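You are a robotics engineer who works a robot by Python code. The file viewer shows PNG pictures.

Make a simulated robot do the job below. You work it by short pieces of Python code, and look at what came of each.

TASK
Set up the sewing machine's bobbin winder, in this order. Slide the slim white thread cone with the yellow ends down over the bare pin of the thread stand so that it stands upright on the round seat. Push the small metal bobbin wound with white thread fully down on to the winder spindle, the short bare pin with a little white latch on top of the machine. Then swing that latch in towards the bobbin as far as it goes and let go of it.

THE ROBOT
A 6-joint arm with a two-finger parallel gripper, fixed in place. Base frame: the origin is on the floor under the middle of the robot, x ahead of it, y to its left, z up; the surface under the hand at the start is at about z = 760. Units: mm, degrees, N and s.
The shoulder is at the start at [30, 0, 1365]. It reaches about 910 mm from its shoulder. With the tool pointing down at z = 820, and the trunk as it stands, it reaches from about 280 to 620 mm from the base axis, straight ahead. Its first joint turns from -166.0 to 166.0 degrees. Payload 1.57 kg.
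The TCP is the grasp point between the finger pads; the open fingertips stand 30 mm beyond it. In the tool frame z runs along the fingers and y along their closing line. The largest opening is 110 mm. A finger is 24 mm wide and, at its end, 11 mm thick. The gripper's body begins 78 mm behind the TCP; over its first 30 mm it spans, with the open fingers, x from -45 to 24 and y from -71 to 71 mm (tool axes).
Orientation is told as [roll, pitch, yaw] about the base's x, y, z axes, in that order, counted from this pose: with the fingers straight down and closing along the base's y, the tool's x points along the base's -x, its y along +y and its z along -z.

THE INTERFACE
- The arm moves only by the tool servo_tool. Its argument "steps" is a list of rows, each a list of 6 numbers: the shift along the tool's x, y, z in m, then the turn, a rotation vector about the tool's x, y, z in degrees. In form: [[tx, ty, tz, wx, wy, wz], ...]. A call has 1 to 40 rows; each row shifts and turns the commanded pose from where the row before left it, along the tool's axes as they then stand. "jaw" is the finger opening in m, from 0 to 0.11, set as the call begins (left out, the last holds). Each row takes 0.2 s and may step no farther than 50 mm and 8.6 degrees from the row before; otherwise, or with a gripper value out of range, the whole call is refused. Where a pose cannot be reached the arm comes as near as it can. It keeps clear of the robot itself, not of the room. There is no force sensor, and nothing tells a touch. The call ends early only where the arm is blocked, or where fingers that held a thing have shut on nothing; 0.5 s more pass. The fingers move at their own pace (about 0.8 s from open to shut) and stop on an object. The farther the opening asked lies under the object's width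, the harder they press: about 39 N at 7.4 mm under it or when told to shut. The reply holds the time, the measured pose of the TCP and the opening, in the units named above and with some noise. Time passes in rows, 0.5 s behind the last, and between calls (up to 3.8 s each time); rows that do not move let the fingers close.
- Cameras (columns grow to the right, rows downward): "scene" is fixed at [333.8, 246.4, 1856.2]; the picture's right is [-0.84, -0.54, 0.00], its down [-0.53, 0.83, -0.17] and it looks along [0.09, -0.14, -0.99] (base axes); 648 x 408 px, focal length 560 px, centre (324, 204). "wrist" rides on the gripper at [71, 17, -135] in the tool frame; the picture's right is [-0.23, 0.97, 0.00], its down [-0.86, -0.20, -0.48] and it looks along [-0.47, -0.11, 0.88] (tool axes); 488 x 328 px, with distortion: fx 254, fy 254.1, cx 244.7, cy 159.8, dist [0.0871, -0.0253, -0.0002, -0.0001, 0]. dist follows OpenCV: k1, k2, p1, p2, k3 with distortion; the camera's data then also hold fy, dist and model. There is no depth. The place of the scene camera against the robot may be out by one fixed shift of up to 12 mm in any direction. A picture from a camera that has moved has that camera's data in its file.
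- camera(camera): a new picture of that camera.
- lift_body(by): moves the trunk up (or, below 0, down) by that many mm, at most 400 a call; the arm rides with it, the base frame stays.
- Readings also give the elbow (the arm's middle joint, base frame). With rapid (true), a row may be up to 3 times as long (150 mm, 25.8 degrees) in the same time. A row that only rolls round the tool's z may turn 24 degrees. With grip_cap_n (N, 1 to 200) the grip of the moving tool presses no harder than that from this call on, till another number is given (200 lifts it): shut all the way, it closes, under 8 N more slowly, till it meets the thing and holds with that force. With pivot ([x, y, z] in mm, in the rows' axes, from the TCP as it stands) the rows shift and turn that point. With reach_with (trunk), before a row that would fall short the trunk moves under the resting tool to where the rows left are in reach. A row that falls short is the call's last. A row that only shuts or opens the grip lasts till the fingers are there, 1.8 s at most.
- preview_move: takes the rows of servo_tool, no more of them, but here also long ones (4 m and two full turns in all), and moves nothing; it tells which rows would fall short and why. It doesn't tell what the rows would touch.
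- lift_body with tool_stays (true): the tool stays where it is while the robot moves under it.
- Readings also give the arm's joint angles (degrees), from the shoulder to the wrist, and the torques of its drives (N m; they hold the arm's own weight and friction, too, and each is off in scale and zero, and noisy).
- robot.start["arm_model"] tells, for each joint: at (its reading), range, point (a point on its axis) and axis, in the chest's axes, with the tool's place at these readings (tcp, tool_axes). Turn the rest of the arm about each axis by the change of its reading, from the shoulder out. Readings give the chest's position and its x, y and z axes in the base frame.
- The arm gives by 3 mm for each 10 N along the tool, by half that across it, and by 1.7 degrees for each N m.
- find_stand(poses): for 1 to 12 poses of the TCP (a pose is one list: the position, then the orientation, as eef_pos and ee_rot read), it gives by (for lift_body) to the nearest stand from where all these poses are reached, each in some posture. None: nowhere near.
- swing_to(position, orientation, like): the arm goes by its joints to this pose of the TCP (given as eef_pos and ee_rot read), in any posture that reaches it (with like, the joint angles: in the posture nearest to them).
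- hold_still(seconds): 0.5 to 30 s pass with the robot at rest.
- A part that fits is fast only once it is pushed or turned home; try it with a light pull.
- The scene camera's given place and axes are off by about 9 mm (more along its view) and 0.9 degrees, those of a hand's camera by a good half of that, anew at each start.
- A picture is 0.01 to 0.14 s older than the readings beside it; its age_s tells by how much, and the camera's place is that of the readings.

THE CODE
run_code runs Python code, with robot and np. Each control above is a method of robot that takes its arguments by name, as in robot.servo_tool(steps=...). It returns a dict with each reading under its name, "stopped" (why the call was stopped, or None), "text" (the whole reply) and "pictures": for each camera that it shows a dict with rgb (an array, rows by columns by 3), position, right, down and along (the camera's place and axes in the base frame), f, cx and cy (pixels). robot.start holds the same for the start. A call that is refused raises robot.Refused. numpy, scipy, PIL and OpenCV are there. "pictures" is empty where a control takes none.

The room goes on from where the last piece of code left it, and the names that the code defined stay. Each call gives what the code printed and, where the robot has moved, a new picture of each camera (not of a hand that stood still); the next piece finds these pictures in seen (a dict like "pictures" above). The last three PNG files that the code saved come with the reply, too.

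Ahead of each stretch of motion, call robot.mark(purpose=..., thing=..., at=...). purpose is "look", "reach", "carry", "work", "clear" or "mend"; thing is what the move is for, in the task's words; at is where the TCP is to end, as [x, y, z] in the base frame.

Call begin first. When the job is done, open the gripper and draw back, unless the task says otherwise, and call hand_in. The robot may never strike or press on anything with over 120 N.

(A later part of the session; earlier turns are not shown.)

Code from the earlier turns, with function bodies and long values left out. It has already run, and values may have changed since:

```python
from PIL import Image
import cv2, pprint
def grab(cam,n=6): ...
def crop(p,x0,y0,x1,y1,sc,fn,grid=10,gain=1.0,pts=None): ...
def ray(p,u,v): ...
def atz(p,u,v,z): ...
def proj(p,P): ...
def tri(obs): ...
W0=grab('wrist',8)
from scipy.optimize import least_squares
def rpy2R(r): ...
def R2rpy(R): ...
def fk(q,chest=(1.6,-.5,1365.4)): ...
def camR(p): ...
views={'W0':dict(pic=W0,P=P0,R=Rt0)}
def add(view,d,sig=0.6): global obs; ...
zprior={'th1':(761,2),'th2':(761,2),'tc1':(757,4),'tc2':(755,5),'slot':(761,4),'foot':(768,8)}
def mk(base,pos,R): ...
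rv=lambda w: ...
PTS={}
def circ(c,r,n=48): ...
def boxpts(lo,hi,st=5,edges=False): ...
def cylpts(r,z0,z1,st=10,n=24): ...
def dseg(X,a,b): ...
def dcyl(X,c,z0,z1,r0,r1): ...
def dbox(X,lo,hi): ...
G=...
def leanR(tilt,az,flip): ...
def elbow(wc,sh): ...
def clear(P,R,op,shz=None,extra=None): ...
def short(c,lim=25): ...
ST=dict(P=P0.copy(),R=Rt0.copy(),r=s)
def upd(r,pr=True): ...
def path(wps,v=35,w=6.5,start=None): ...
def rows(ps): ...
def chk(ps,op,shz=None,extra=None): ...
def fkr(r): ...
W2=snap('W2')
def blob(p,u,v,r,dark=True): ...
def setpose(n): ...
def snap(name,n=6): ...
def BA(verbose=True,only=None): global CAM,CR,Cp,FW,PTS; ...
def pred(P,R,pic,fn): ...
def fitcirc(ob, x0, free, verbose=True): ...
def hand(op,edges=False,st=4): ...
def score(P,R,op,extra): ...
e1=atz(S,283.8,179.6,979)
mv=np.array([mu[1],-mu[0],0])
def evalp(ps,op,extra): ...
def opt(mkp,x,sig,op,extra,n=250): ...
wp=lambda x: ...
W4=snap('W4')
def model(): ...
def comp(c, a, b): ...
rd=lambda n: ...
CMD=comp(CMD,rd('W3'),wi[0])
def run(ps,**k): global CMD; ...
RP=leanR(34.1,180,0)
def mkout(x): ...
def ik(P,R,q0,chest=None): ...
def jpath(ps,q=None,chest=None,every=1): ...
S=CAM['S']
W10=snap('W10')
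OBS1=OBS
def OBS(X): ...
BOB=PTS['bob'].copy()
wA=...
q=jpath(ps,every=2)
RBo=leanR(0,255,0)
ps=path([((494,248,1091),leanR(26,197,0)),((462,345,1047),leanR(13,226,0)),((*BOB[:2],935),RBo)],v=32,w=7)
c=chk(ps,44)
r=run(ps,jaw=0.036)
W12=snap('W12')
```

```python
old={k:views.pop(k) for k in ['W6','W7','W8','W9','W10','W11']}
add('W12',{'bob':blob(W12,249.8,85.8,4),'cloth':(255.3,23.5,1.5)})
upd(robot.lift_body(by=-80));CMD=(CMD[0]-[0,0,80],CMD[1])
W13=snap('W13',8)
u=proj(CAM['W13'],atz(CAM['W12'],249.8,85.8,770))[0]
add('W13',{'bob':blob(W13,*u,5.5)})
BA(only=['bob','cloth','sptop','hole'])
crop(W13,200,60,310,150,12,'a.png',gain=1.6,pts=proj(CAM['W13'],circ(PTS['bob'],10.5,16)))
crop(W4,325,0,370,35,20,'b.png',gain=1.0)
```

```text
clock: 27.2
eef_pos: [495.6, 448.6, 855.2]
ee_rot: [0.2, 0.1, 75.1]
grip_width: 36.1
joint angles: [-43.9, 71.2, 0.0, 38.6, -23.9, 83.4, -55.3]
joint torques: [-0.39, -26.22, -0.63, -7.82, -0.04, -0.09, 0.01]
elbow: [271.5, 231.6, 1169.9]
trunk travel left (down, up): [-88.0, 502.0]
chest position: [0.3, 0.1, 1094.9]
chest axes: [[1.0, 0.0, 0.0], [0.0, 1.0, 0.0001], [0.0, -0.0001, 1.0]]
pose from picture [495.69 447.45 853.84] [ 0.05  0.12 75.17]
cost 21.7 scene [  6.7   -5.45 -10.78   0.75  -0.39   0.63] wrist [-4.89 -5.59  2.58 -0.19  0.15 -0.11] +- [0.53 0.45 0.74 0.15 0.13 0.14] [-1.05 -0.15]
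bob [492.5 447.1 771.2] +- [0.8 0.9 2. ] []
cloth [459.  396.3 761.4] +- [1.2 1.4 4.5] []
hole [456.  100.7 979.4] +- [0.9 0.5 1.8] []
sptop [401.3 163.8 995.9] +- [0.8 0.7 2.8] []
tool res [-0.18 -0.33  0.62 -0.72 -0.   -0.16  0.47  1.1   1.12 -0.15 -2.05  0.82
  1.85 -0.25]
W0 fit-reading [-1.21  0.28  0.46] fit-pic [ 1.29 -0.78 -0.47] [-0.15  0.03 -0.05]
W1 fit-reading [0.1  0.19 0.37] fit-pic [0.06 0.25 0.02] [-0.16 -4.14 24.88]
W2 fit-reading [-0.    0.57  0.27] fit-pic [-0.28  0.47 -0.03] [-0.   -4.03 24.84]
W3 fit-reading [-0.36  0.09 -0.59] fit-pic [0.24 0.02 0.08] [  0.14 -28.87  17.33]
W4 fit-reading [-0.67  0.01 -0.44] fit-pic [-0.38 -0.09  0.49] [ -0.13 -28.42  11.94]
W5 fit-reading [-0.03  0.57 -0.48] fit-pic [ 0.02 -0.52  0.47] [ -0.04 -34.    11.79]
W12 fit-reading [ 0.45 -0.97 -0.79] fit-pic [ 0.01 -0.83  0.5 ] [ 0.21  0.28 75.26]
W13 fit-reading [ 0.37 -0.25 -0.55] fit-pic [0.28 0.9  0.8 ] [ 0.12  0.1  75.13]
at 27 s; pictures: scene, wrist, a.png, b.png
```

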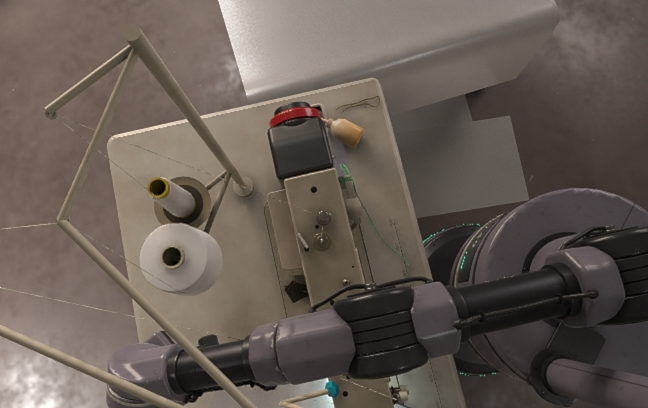

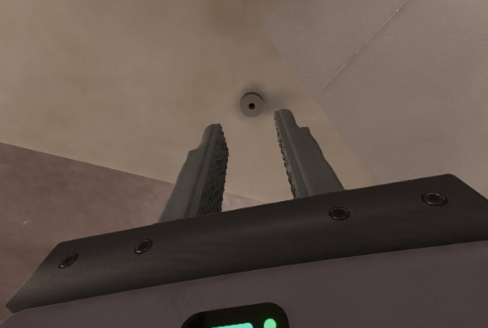

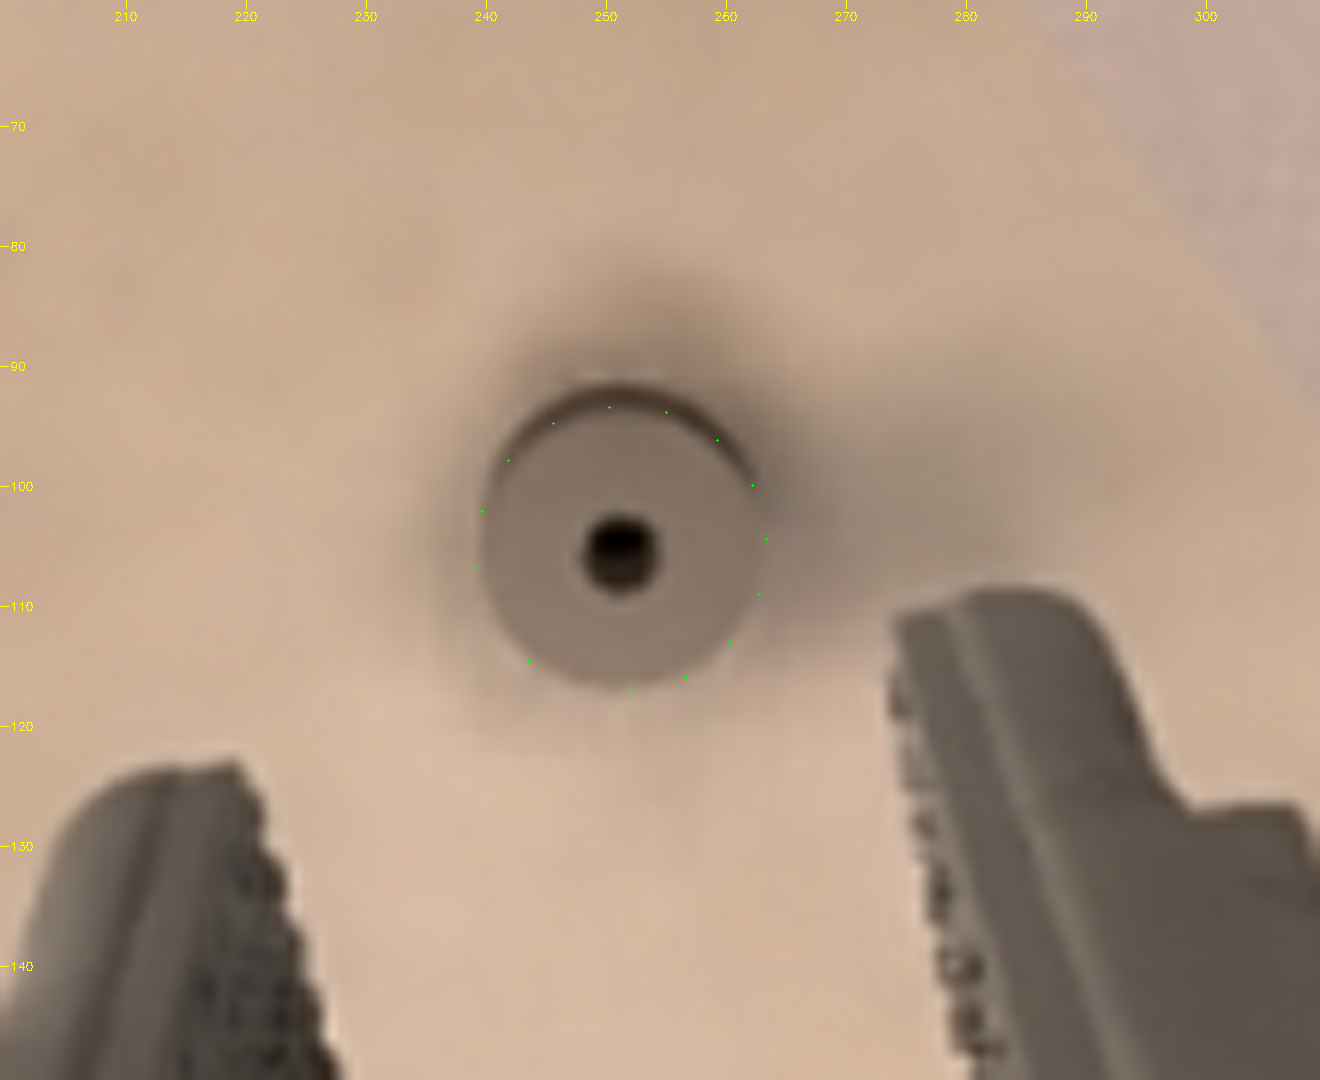

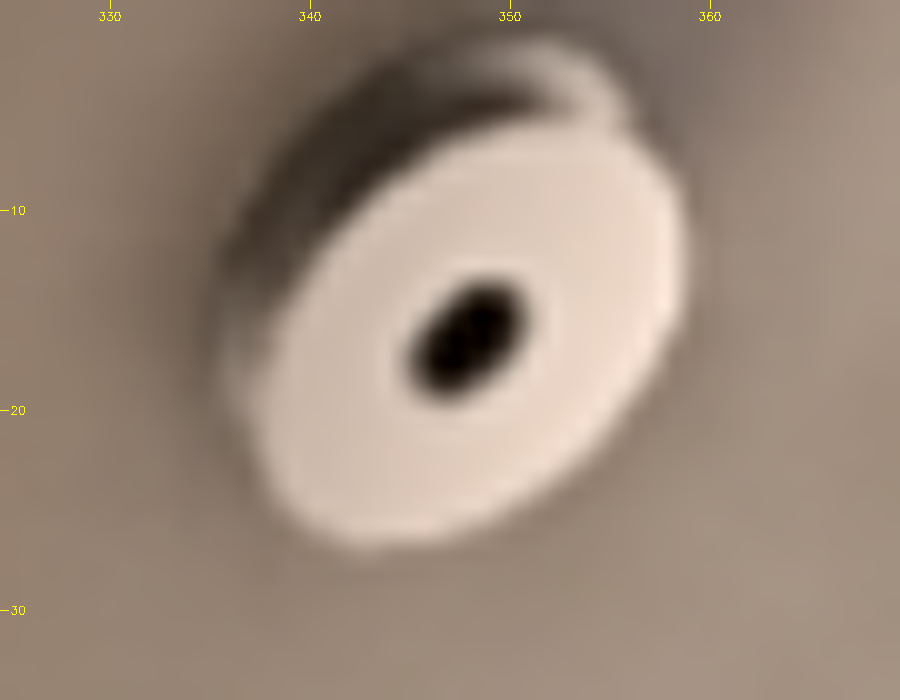

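```python
B=PTS['bob'].copy()
def gam(p,g=0.6):
    q=dict(p);q['rgb']=255*(p['rgb']/255)**g;return q
def bm(B,h=9,r=10.3): return np.vstack([circ(B,r,24),circ(B-[0,0,h],r,24)])
crop(gam(W4),325,0,370,35,20,'a.png',gain=1.1,pts=proj(CAM['W4'],bm(B)))
crop(gam(W2),365,105,400,135,24,'b.png',gain=1.0,pts=proj(CAM['W2'],bm(B)))
crop(gam(views['W13']['sc'],.75),0,0,648,408,3,'c.png',grid=0)
print(W4['rgb'][0:14,338:354].mean(2).round().astype(int))
```

```text
[[111 108 104 100  98  96  95  90  90  88  90  94  95  93  92  98]
 [107 103  98  95  92  90  91  86  85  79  77  82  84  88  94  95]
 [103 100  95  92  90  84  84  73  71  78  91 105 119 135 143 126]
 [100  95  91  90  87  69  56  63  76  80  92 105 120 138 159 169]
 [ 96  91  89  84  66  47  51  53  64  67  69  73  82 103 140 167]
 [ 94  88  77  57  48  45  48  49  53  50  47  52  68  94 126 152]
 [ 91  80  58  48  47  46  45  44  52  68  94 126 157 172 180 187]
 [ 82  60  49  49  47  44  40  54 101 152 176 191 201 202 203 204]
 [ 69  50  51  51  44  41  67 114 169 194 196 197 199 200 203 204]
 [ 56  52  55  50  43  80 151 187 193 193 194 197 199 200 203 204]
 [ 53  58  61  51  79 156 190 193 191 192 195 197 200 202 204 206]
 [ 57  65  64  86 155 188 191 190 191 193 197 199 200 203 205 207]
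 [ 63  71  88 149 187 189 188 190 193 196 201 203 204 205 206 209]
 [ 68  77 126 180 188 188 188 191 197 203 201 194 200 209 209 209]]
at 27 s; pictures: a.png, b.png, c.png
```

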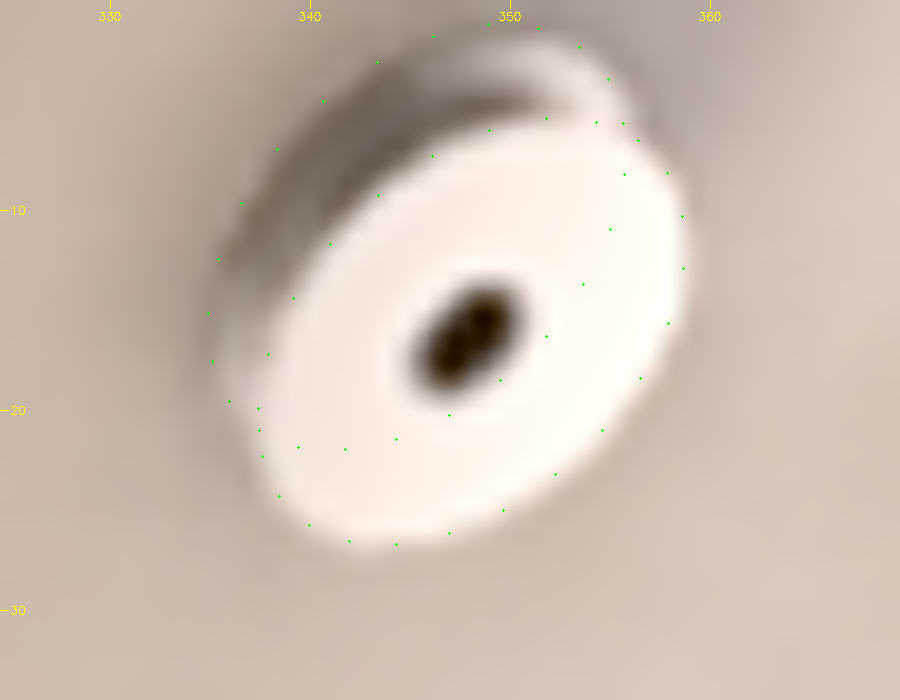

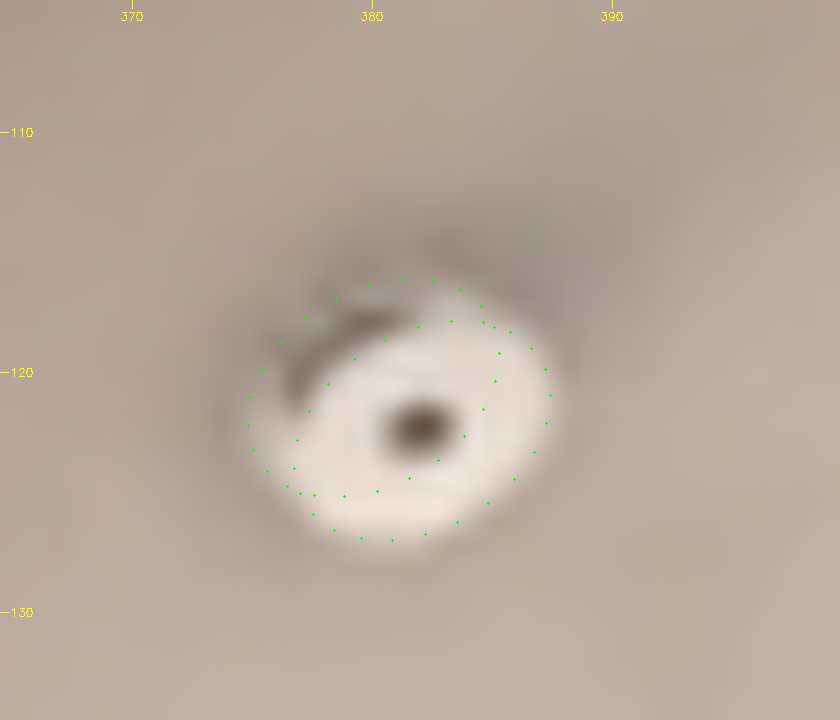

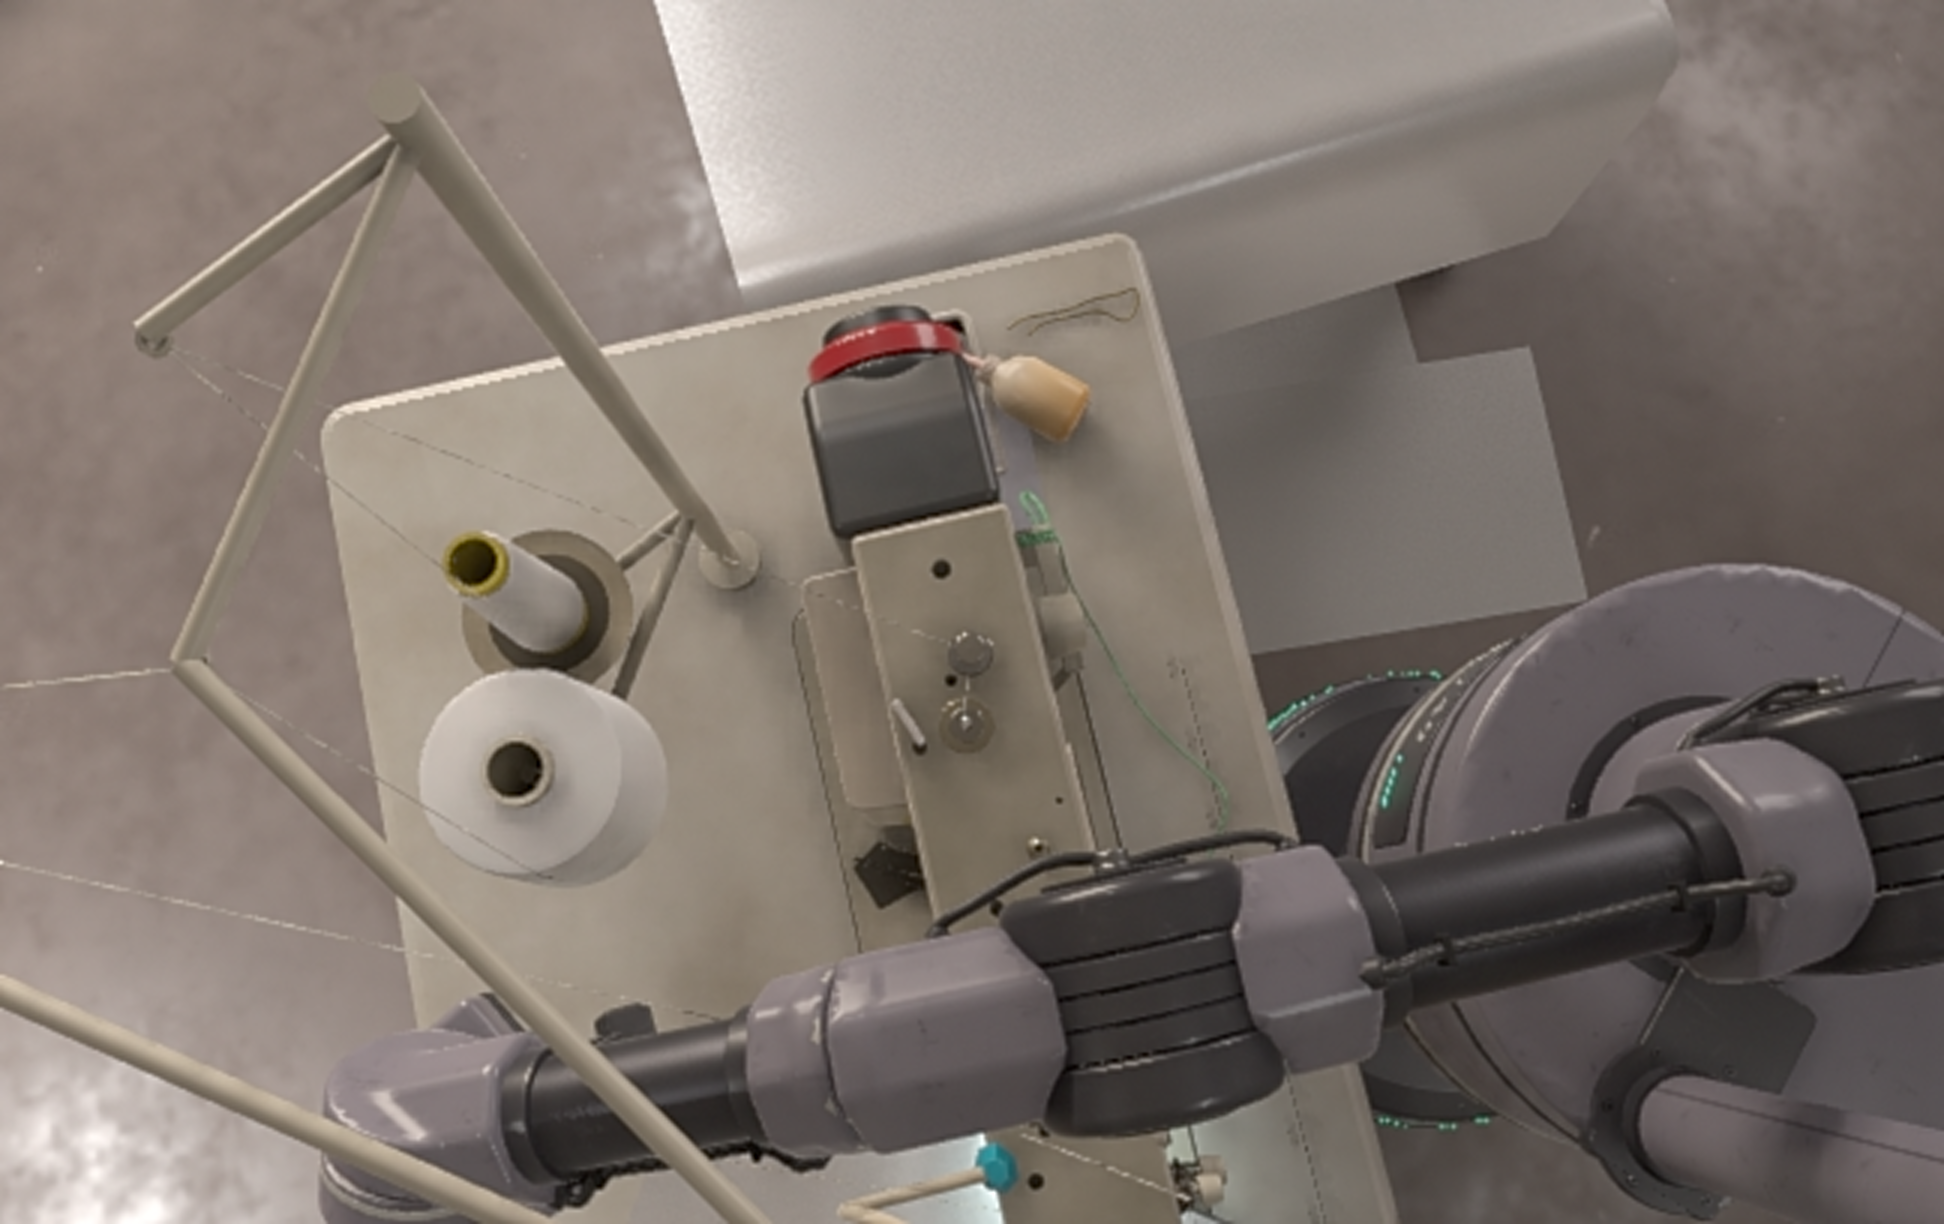

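```python
off=CAM['W13']['P']-ST['P']
ps=path([(np.array([B[0],B[1],804])-off,RBo)],v=16);print(chk(ps,36))
run(ps)
W14=snap('W14',10)
u=proj(CAM['W14'],B)[0];hb=blob(W14,*u,7);print(u,hb)
add('W14',{'bob':hb})
BA(only=['bob'])
crop(W14,200,80,310,170,12,'a.png',gain=1.6,pts=proj(CAM['W14'],bm(PTS['bob'])))
def hp(p,s1=1.0,s2=6):
    g=np.log(p['rgb'].mean(2)+5);return cv2.GaussianBlur(g,(0,0),s1)-cv2.GaussianBlur(g,(0,0),s2)
Image.fromarray(np.clip(128+np.vstack([hp(p)[:200] for p in (W12,W13,W14)])*6000,0,255).astype(np.uint8)).resize((976,1200)).save('b.png')
```

```text
{'big': (58, 'body', 1), 'pole': (248, 'fore', 0), 'mach': (65, 'fore', 5), 'lamp': (79, 'fore', 5), 'over': (172, 'upper', 0), 'thread': (-34, 'fore', 5), 'thread2': (67, 'fore', 4), 'pin': (104, 'body', 3), 'slim': (182, 'body', 1)}
clock: 28.6
eef_pos: [493.1, 447.3, 802.7]
ee_rot: [0.0, 0.0, 75.2]
grip_width: 36.1
joint angles: [-44.0, 75.3, 0.0, 39.9, -21.5, 76.4, -52.5]
joint torques: [-0.52, -27.05, -0.85, -7.01, 0.06, -0.18, 0.03]
elbow: [273.7, 234.9, 1147.6]
joints allow a turn about the tool's z of: [220.0, -120.0]
trunk travel left (down, up): [-88.0, 502.0]
chest position: [0.3, 0.3, 1095.2]
chest axes: [[1.0, 0.0, 0.0], [0.0, 1.0, -0.0001], [0.0, 0.0001, 1.0]]
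meas-target [ 1.02 -0.1  -1.85]  meas-persistent cmd [ 1.79 -1.95 -2.51]
pose from picture [492.23 448.19 801.36] [-0.04 -0.04 75.22]
[249.47 130.94] (np.float64(250.09), np.float64(130.67), 0.25)
cost 21.8 scene [  6.82  -5.55 -10.79   0.74  -0.39   0.62] wrist [-4.92 -5.64  2.53 -0.17  0.16 -0.11] +- [0.52 0.43 0.73 0.14 0.12 0.14] [-1.04 -0.15]
bob [492.3 447.1 771.4] +- [0.7 0.8 2. ] []
tool res [-0.16 -0.33  0.63 -0.71 -0.01 -0.16  0.46  1.1   1.14 -0.16 -2.05  0.82
  1.84 -0.26]
W0 fit-reading [-1.21  0.26  0.45] fit-pic [ 1.29 -0.8  -0.48] [-0.16  0.03 -0.05]
W1 fit-reading [0.12 0.18 0.36] fit-pic [0.08 0.24 0.02] [-0.16 -4.14 24.88]
W2 fit-reading [-0.02  0.57  0.27] fit-pic [-0.3   0.47 -0.02] [-0.01 -4.03 24.84]
W3 fit-reading [-0.38  0.1  -0.6 ] fit-pic [0.22 0.03 0.08] [  0.14 -28.87  17.34]
W4 fit-reading [-0.7   0.02 -0.45] fit-pic [-0.41 -0.08  0.49] [ -0.13 -28.42  11.94]
W5 fit-reading [-0.04  0.59 -0.48] fit-pic [ 0.02 -0.5   0.47] [ -0.04 -34.    11.79]
W12 fit-reading [ 0.34 -0.96 -0.8 ] fit-pic [-0.1  -0.82  0.49] [ 0.21  0.29 75.26]
W13 fit-reading [ 0.23 -0.24 -0.57] fit-pic [0.14 0.91 0.79] [ 0.12  0.1  75.13]
W14 fit-reading [-0.16  0.42 -0.63] fit-pic [ 0.72 -0.47  0.71] [-0.02 -0.02 75.21]
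at 29 s; pictures: scene, wrist, a.png, b.png
```

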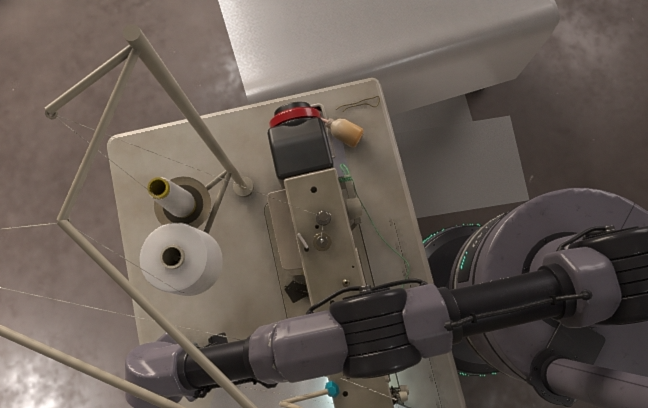

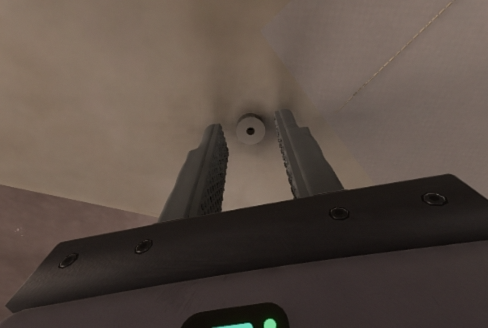

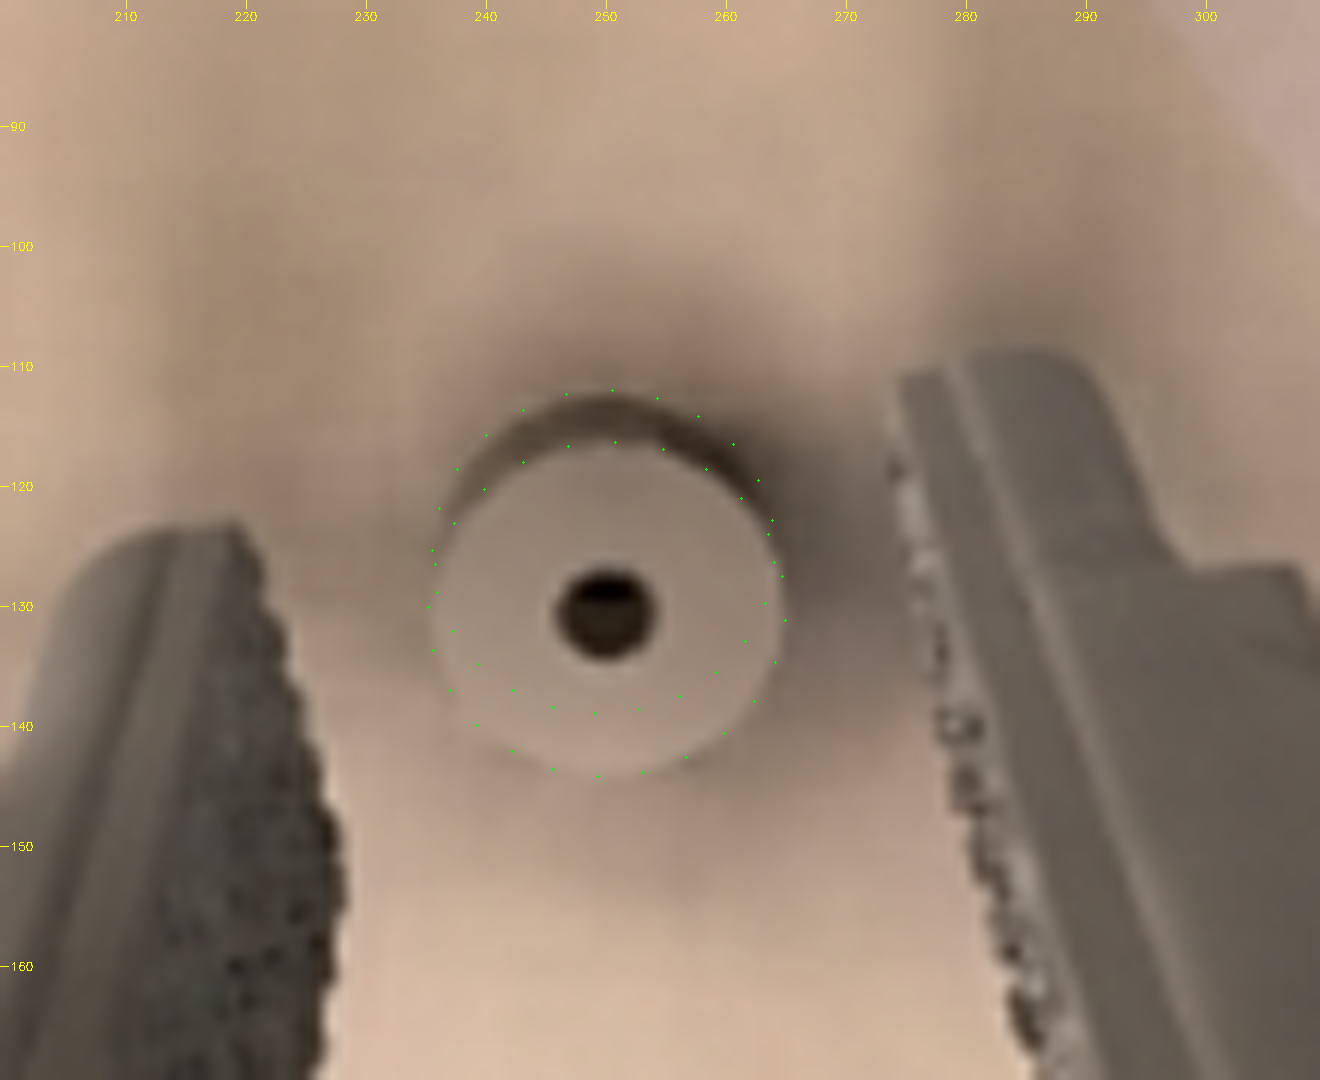

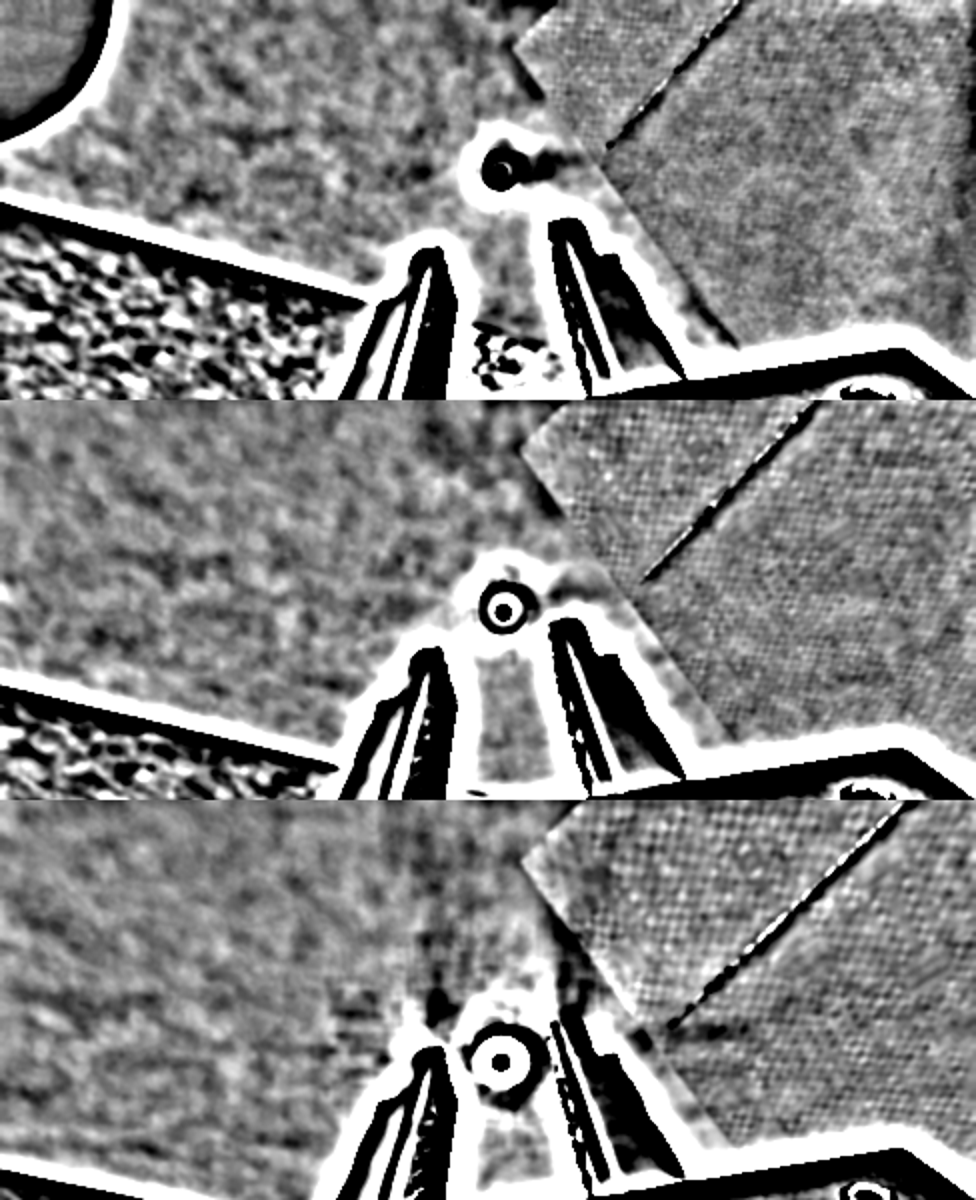

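```python
from scipy.ndimage import map_coordinates
def tabmask(cam,X):
    uv=proj(cam,X);u,v=uv.T
    ok=(u>8)&(u<480)&(v>8)&(v<165)&~((u>160)&(u<350)&(v>92))
    return ok
def align(a,b,z0=761,pr=True):
    gx,gy=np.meshgrid(np.arange(250,720,1.),np.arange(300,600,1.));X=np.stack([gx.ravel(),gy.ravel(),0*gx.ravel()+z0],1)
    m=tabmask(CAM[a],X)&tabmask(CAM[b],X)&(np.hypot(X[:,0]-492,X[:,1]-447)>45)&((X-e1)@mv<325)
    ua=proj(CAM[a],X);m&=~((ua[:,0]<75)&(ua[:,1]<90))
    M=m.reshape(gx.shape)
    ga=np.log(views[a]['pic']['rgb'].mean(2)+5);gb=np.log(views[b]['pic']['rgb'].mean(2)+5)
    def ortho(g,cam,z):
        Y=X.copy();Y[:,2]=z;uv=proj(cam,Y);o=map_coordinates(g,[uv[:,1],uv[:,0]],order=1,mode='nearest').reshape(gx.shape)
        return (cv2.GaussianBlur(o,(0,0),1.3)-cv2.GaussianBlur(o,(0,0),4))[M]
    def res(x):
        R=rv(x[3:6])@CAM[b]['R'];P=CAM[b]['P']+[x[1],x[2],0]
        A=ortho(ga,CAM[a],z0+x[0]);Bq=ortho(gb,mk(W0,P+R@Cp,R@CR),z0+x[0])
        res.c=np.corrcoef(A,Bq)[0,1]
        return np.r_[(A-Bq)/0.002/4,x[3:6]/0.1]
    def jac(x):
        h=[.2,.1,.1,.03,.03,.03];return np.stack([(res(x+np.eye(6)[i]*h[i])-res(x-np.eye(6)[i]*h[i]))/2/h[i] for i in range(6)],1)
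    so=least_squares(res,np.zeros(6),jac=jac,loss='soft_l1',f_scale=0.4,max_nfev=25)
    print(a,b,'z',round(z0+so.x[0],2),so.x[1:],'corr',round(res.c,2),m.sum());return so.x
align('W12','W14');align('W13','W14');align('W12','W13')
sl=PTS['slimtop']
fitcirc([('W3',240,27),('W3',243,17),('W3',250,10),('W3',259,7.7),('W3',268,10.5),('W3',273,18),('W4',216.7,41),('W4',222,28.5),('W4',236,22.2),('W4',249,28),('W4',254.3,38),('W5',208.2,30),('W5',215,13),('W5',235,4.6),('W5',252,11.5),('W5',259.3,26),('W2',324,112.3),('W2',316,117)],[*sl[:2],760,21],[2,3]);print(sl)
```

```text
W12 W14 z 757.37 [-0.34 -0.56 -0.07 -0.17 -0.12] corr 0.72 21085
W13 W14 z 759.28 [-0.23 -0.18 -0.11 -0.22 -0.24] corr 0.73 21073
W12 W13 z 759.47 [ 0.01 -0.   -0.12  0.03  0.06] corr 0.79 33331
[517.55 331.8  761.86  21.15] [-0.96 -0.67  0.08  0.61  1.33  1.17 -0.83 -0.39  0.52  0.19  0.48 -0.61
 -0.29 -0.16 -0.3   0.15  0.4  -0.21]
[517.55 331.8  899.47]
at 29 s; pictures: none, as the robot has not moved
```

```python
zprior['bob']=(769,0.8)
BA(only=['bob','sptop','hole','disc'])
B=PTS['bob'].copy();d=np.array([B[0],B[1],790.8])-CAM['W14']['P'];print(d)
ps=[(ST['P'],ST['R'])]+[(ST['P']+d*f,ST['R']) for f in (0.4,0.75,0.92,1)]
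run(ps)
W15=snap('W15',10)
u=proj(CAM['W15'],B)[0];hb=blob(W15,*u,7);print(u,hb)
Bn=atz(CAM['W15'],*hb[:2],769);print('bobbin top in tool',(Bn-CAM['W15']['P'])@CAM['W15']['R'])
crop(W15,200,80,310,170,12,'a.png',gain=1.6,pts=proj(CAM['W15'],bm(Bn)))
```

```text
cost 22.4 scene [  6.93  -5.46 -10.77   0.75  -0.37   0.6 ] wrist [-4.97 -5.57  2.48 -0.15  0.14 -0.16] +- [0.53 0.42 0.73 0.14 0.12 0.13] [-1.03 -0.15]
bob [492.7 447.8 769.3] +- [0.6 0.6 0.8] []
disc [401.1 163.7 979.4] +- [0.8 0.6 2.9] []
hole [455.9 100.5 979.5] +- [0.8 0.5 1.8] []
sptop [401.2 163.6 995.9] +- [0.8 0.7 2.8] []
tool res [-0.08 -0.43  0.69 -0.76  0.05 -0.05  0.5   1.26  1.2  -0.21 -2.    0.88
  1.78 -0.23]
W0 fit-reading [-1.11  0.28  0.47] fit-pic [ 1.39 -0.78 -0.46] [-0.15  0.02 -0.06]
W1 fit-reading [0.11 0.21 0.37] fit-pic [0.07 0.27 0.03] [-0.15 -4.15 24.87]
W2 fit-reading [0.   0.55 0.24] fit-pic [-0.28  0.45 -0.05] [-0.02 -4.02 24.83]
W3 fit-reading [-0.54  0.03 -0.72] fit-pic [ 0.05 -0.04 -0.04] [  0.12 -28.84  17.36]
W4 fit-reading [-1.02 -0.06 -0.54] fit-pic [-0.73 -0.16  0.4 ] [ -0.14 -28.39  11.96]
W5 fit-reading [-0.11  0.49 -0.69] fit-pic [-0.05 -0.6   0.27] [ -0.04 -34.    11.79]
W12 fit-reading [ 0.48 -0.69 -0.74] fit-pic [ 0.05 -0.55  0.55] [ 0.21  0.27 75.26]
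W13 fit-reading [ 0.38 -0.13 -0.52] fit-pic [0.28 1.02 0.84] [ 0.12  0.09 75.13]
W14 fit-reading [-0.07  0.34 -0.65] fit-pic [ 0.8  -0.55  0.69] [-0.02 -0.02 75.21]
[ -0.32   0.11 -11.25]
clock: 29.6
eef_pos: [492.2, 447.5, 790.3]
ee_rot: [0.0, -0.1, 75.2]
grip_width: 36.1
joint angles: [-44.1, 76.3, 0.0, 39.6, -21.2, 75.4, -52.1]
joint torques: [-0.47, -26.88, -0.86, -6.84, 0.02, -0.2, 0.02]
elbow: [276.7, 240.4, 1142.5]
joints allow a turn about the tool's z of: [220.0, -120.0]
trunk travel left (down, up): [-88.0, 502.0]
chest position: [0.3, 0.2, 1095.2]
chest axes: [[1.0, 0.0, 0.0], [0.0, 1.0, 0.0], [0.0, 0.0, 1.0]]
meas-target [-0.58  0.09 -1.15]  meas-persistent cmd [ 1.2  -1.87 -3.66]
pose from picture [493.15 447.77 793.07] [-0.08  0.04 75.05]
[249.9  136.87] (np.float64(248.91), np.float64(136.11), 0.25)
bobbin top in tool [ 0.43 -0.54 22.68]
at 30 s; pictures: scene, wrist, a.png
```

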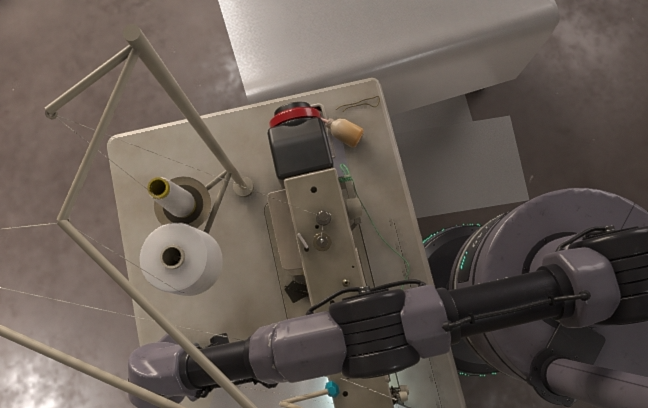

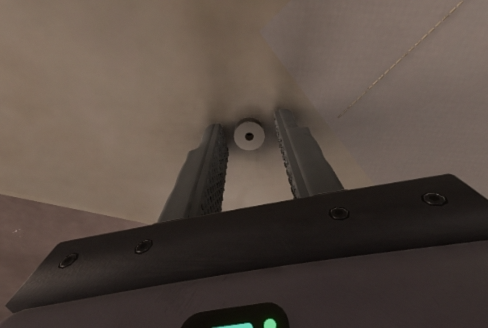

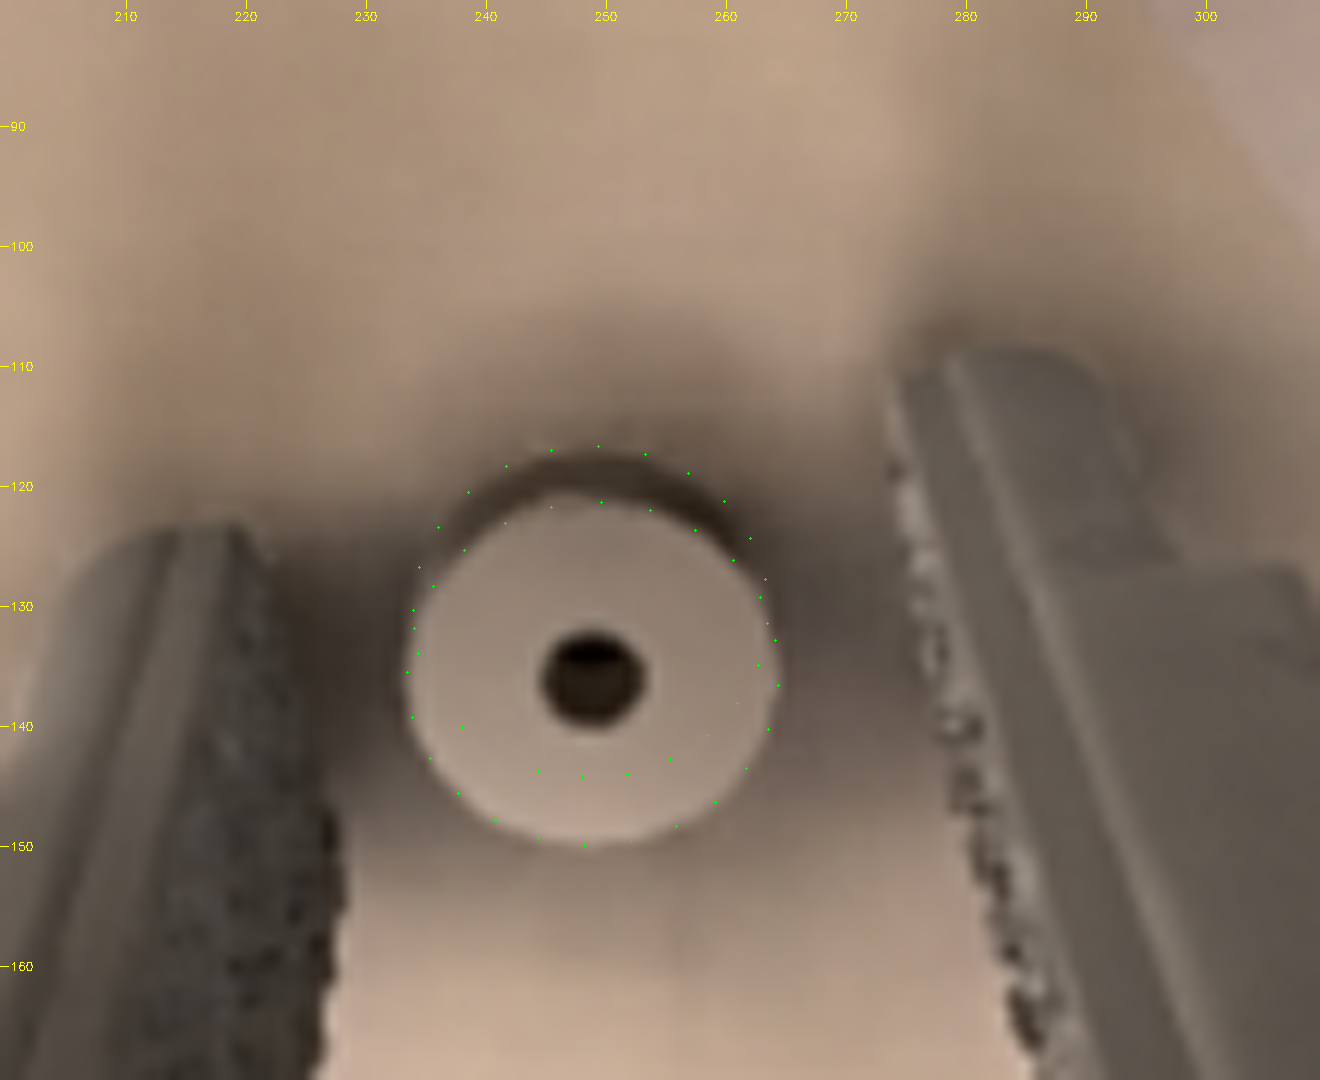

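```python
def align6(a,b,z0=760):
    gx,gy=np.meshgrid(np.arange(250,720,.8),np.arange(300,600,.8));X=np.stack([gx.ravel(),gy.ravel(),0*gx.ravel()+z0],1)
    m=tabmask(CAM[a],X)&tabmask(CAM[b],X)&(np.hypot(X[:,0]-492,X[:,1]-447)>55)&((X-e1)@mv<325)
    M=m.reshape(gx.shape)
    ga=np.log(views[a]['pic']['rgb'].mean(2)+5);gb=np.log(views[b]['pic']['rgb'].mean(2)+5)
    def ortho(g,cam):
        uv=proj(cam,X);o=map_coordinates(g,[uv[:,1],uv[:,0]],order=1,mode='nearest').reshape(gx.shape)
        return (cv2.GaussianBlur(o,(0,0),1.0)-cv2.GaussianBlur(o,(0,0),3.5))[M]
    A=ortho(ga,CAM[a])
    def res(x):
        R=rv(x[3:6])@CAM[b]['R'];P=CAM[b]['P']+x[:3]
        Bq=ortho(gb,mk(W0,P+R@Cp,R@CR));res.c=np.corrcoef(A,Bq)[0,1]
        return np.r_[(A-Bq)/0.002/4,x[3:6]/0.1]
    def jac(x):
        h=[.1,.1,.1,.03,.03,.03];return np.stack([(res(x+np.eye(6)[i]*h[i])-res(x-np.eye(6)[i]*h[i]))/2/h[i] for i in range(6)],1)
    so=least_squares(res,np.zeros(6),jac=jac,loss='soft_l1',f_scale=0.4,max_nfev=25);x=so.x
    print(a,b,CAM[b]['P']+x[:3],R2rpy(rv(x[3:6])@CAM[b]['R']),'corr',round(res.c,2));return CAM[b]['P']+x[:3],rv(x[3:6])@CAM[b]['R']
p15=align6('W14','W15')
for n,v in {**views,**old}.items():
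    a=fkr(v['r']);print(n,'read',v['Pr'],'pic-read',v['Pp']-v['Pr'],'fk-read',a[0]-v['Pr'],'fk-pic',a[0]-v['Pp'])
```

```text
W14 W15 [492.09 448.32 792.08] [-0.07 -0.02 75.22] corr 0.79
W0 read [ 521.4   74.1 1303.2] pic-read [-2.5   1.06  0.93] fk-read [ 1.   -1.06  0.9 ] fk-pic [ 3.5  -2.13 -0.02]
W1 read [ 404.3  133.2 1324.7] pic-read [ 0.04 -0.06  0.35] fk-read [ 1.55 -0.3   0.18] fk-pic [ 1.51 -0.24 -0.17]
W2 read [ 404.6  133.  1134.7] pic-read [0.28 0.11 0.29] fk-read [0.59 0.81 2.01] fk-pic [0.31 0.7  1.72]
W3 read [463.8 289.4 990.2] pic-read [-0.59  0.07 -0.68] fk-read [ 0.06 -0.32  1.85] fk-pic [ 0.65 -0.39  2.53]
W4 read [473.  326.2 942.9] pic-read [-0.29  0.1  -0.94] fk-read [-0.59 -0.12  1.2 ] fk-pic [-0.3  -0.22  2.14]
W5 read [509.1 328.4 881.3] pic-read [-0.06  1.09 -0.96] fk-read [0.23 0.17 1.81] fk-pic [ 0.29 -0.93  2.76]
W12 read [495.7 448.7 934.9] pic-read [ 0.44 -0.14 -1.29] fk-read [-0.05 -0.35  0.68] fk-pic [-0.49 -0.21  1.96]
W13 read [495.6 448.6 855.2] pic-read [ 0.09 -1.15 -1.36] fk-read [ 0.17  0.17 -0.26] fk-pic [0.08 1.32 1.1 ]
W14 read [493.1 447.3 802.7] pic-read [-0.87  0.89 -1.34] fk-read [ 0.19  0.05 -0.71] fk-pic [ 1.07 -0.85  0.63]
W15 read [492.2 447.5 790.3] pic-read [0.95 0.27 2.77] fk-read [0.47 0.47 2.09] fk-pic [-0.48  0.2  -0.68]
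W6 read [510.2 328.6 882.7] pic-read [-1.63  0.6  -1.45] fk-read [-0.68  1.19  0.17] fk-pic [0.95 0.59 1.62]
W7 read [ 629.3  228.2 1157.2] pic-read [ 0.11  0.12 -0.52] fk-read [0.37 0.73 1.23] fk-pic [0.26 0.61 1.75]
W8 read [ 628.4  226.8 1058.7] pic-read [-1.02 -0.18  0.46] fk-read [-0.44  0.41  2.01] fk-pic [0.57 0.59 1.55]
W9 read [ 628.7  228.3 1043.4] pic-read [-1.41  1.86 -1.08] fk-read [0.01 0.11 1.54] fk-pic [ 1.42 -1.75  2.61]
W10 read [ 628.7  228.6 1043.4] pic-read [-1.41  1.86 -1.15] fk-read [-0.46  0.57  1.47] fk-pic [ 0.95 -1.3   2.62]
W11 read [ 579.3  225.2 1085.7] pic-read [-1.87  2.04 -1.12] fk-read [-0.23  1.27  1.73] fk-pic [ 1.64 -0.78  2.85]
at 30 s; pictures: none, as the robot has not moved
```

```python
run([(ST['P'],ST['R']),(ST['P']+[0.3,-0.1,-1.8],ST['R'])])
W16=snap('W16',8);p16=align6('W14','W16')
upd(robot.servo_tool(steps=[[0]*6],jaw=0.0,grip_cap_n=28))
W17=snap('W17',10);p17=align6('W14','W17')
for n,p in (('W16',W16),('W17',W17)):
    hb=blob(p,249,137,7);print(hb,atz(CAM['T'],*hb[:2],21.5))
crop(W17,200,80,310,170,12,'a.png',gain=1.8)
```

```text
clock: 30.1
eef_pos: [492.4, 447.8, 790.4]
ee_rot: [0.0, -0.1, 75.2]
grip_width: 36.1
joint angles: [-44.1, 76.6, 0.0, 39.5, -21.1, 75.3, -52.1]
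joint torques: [-0.33, -26.69, -0.78, -6.96, 0.0, -0.19, 0.01]
elbow: [273.8, 237.7, 1139.3]
joints allow a turn about the tool's z of: [220.0, -120.0]
trunk travel left (down, up): [-88.0, 502.0]
chest position: [0.3, 0.2, 1095.2]
chest axes: [[1.0, 0.0, 0.0], [0.0, 1.0, 0.0], [0.0, 0.0, 1.0]]
meas-target [-0.1  0.4  1.9]  meas-persistent cmd [ 1.1  -1.47 -1.76]
pose from picture [491.53 447.52 789.15] [-0.02 -0.11 75.13]
W14 W16 [492.08 448.23 790.1 ] [-0.06 -0.06 75.22] corr 0.79
clock: 31.8
eef_pos: [492.4, 447.8, 790.5]
ee_rot: [0.0, -0.1, 75.2]
grip_width: 20.0
joint angles: [-44.1, 76.6, 0.0, 39.5, -21.1, 75.3, -52.0]
joint torques: [-0.52, -26.56, -0.64, -7.09, -0.05, -0.11, -0.01]
elbow: [273.8, 237.7, 1139.3]
joints allow a turn about the tool's z of: [220.0, -120.0]
trunk travel left (down, up): [-88.0, 502.0]
chest position: [0.3, 0.2, 1095.2]
chest axes: [[1.0, 0.0, 0.0], [0.0, 1.0, 0.0], [0.0, 0.0, 1.0]]
pose from picture [491.46 447.54 789.27] [-0.03 -0.13 75.12]
W14 W17 [492.09 448.22 790.22] [-0.05 -0.07 75.21] corr 0.8
(np.float64(248.92), np.float64(137.38), 0.25) [ 0.05 -0.64 21.5 ]
(np.float64(249.9), np.float64(137.16), 0.25) [ 0.05  0.03 21.5 ]
at 32 s; pictures: scene, wrist, a.png
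```

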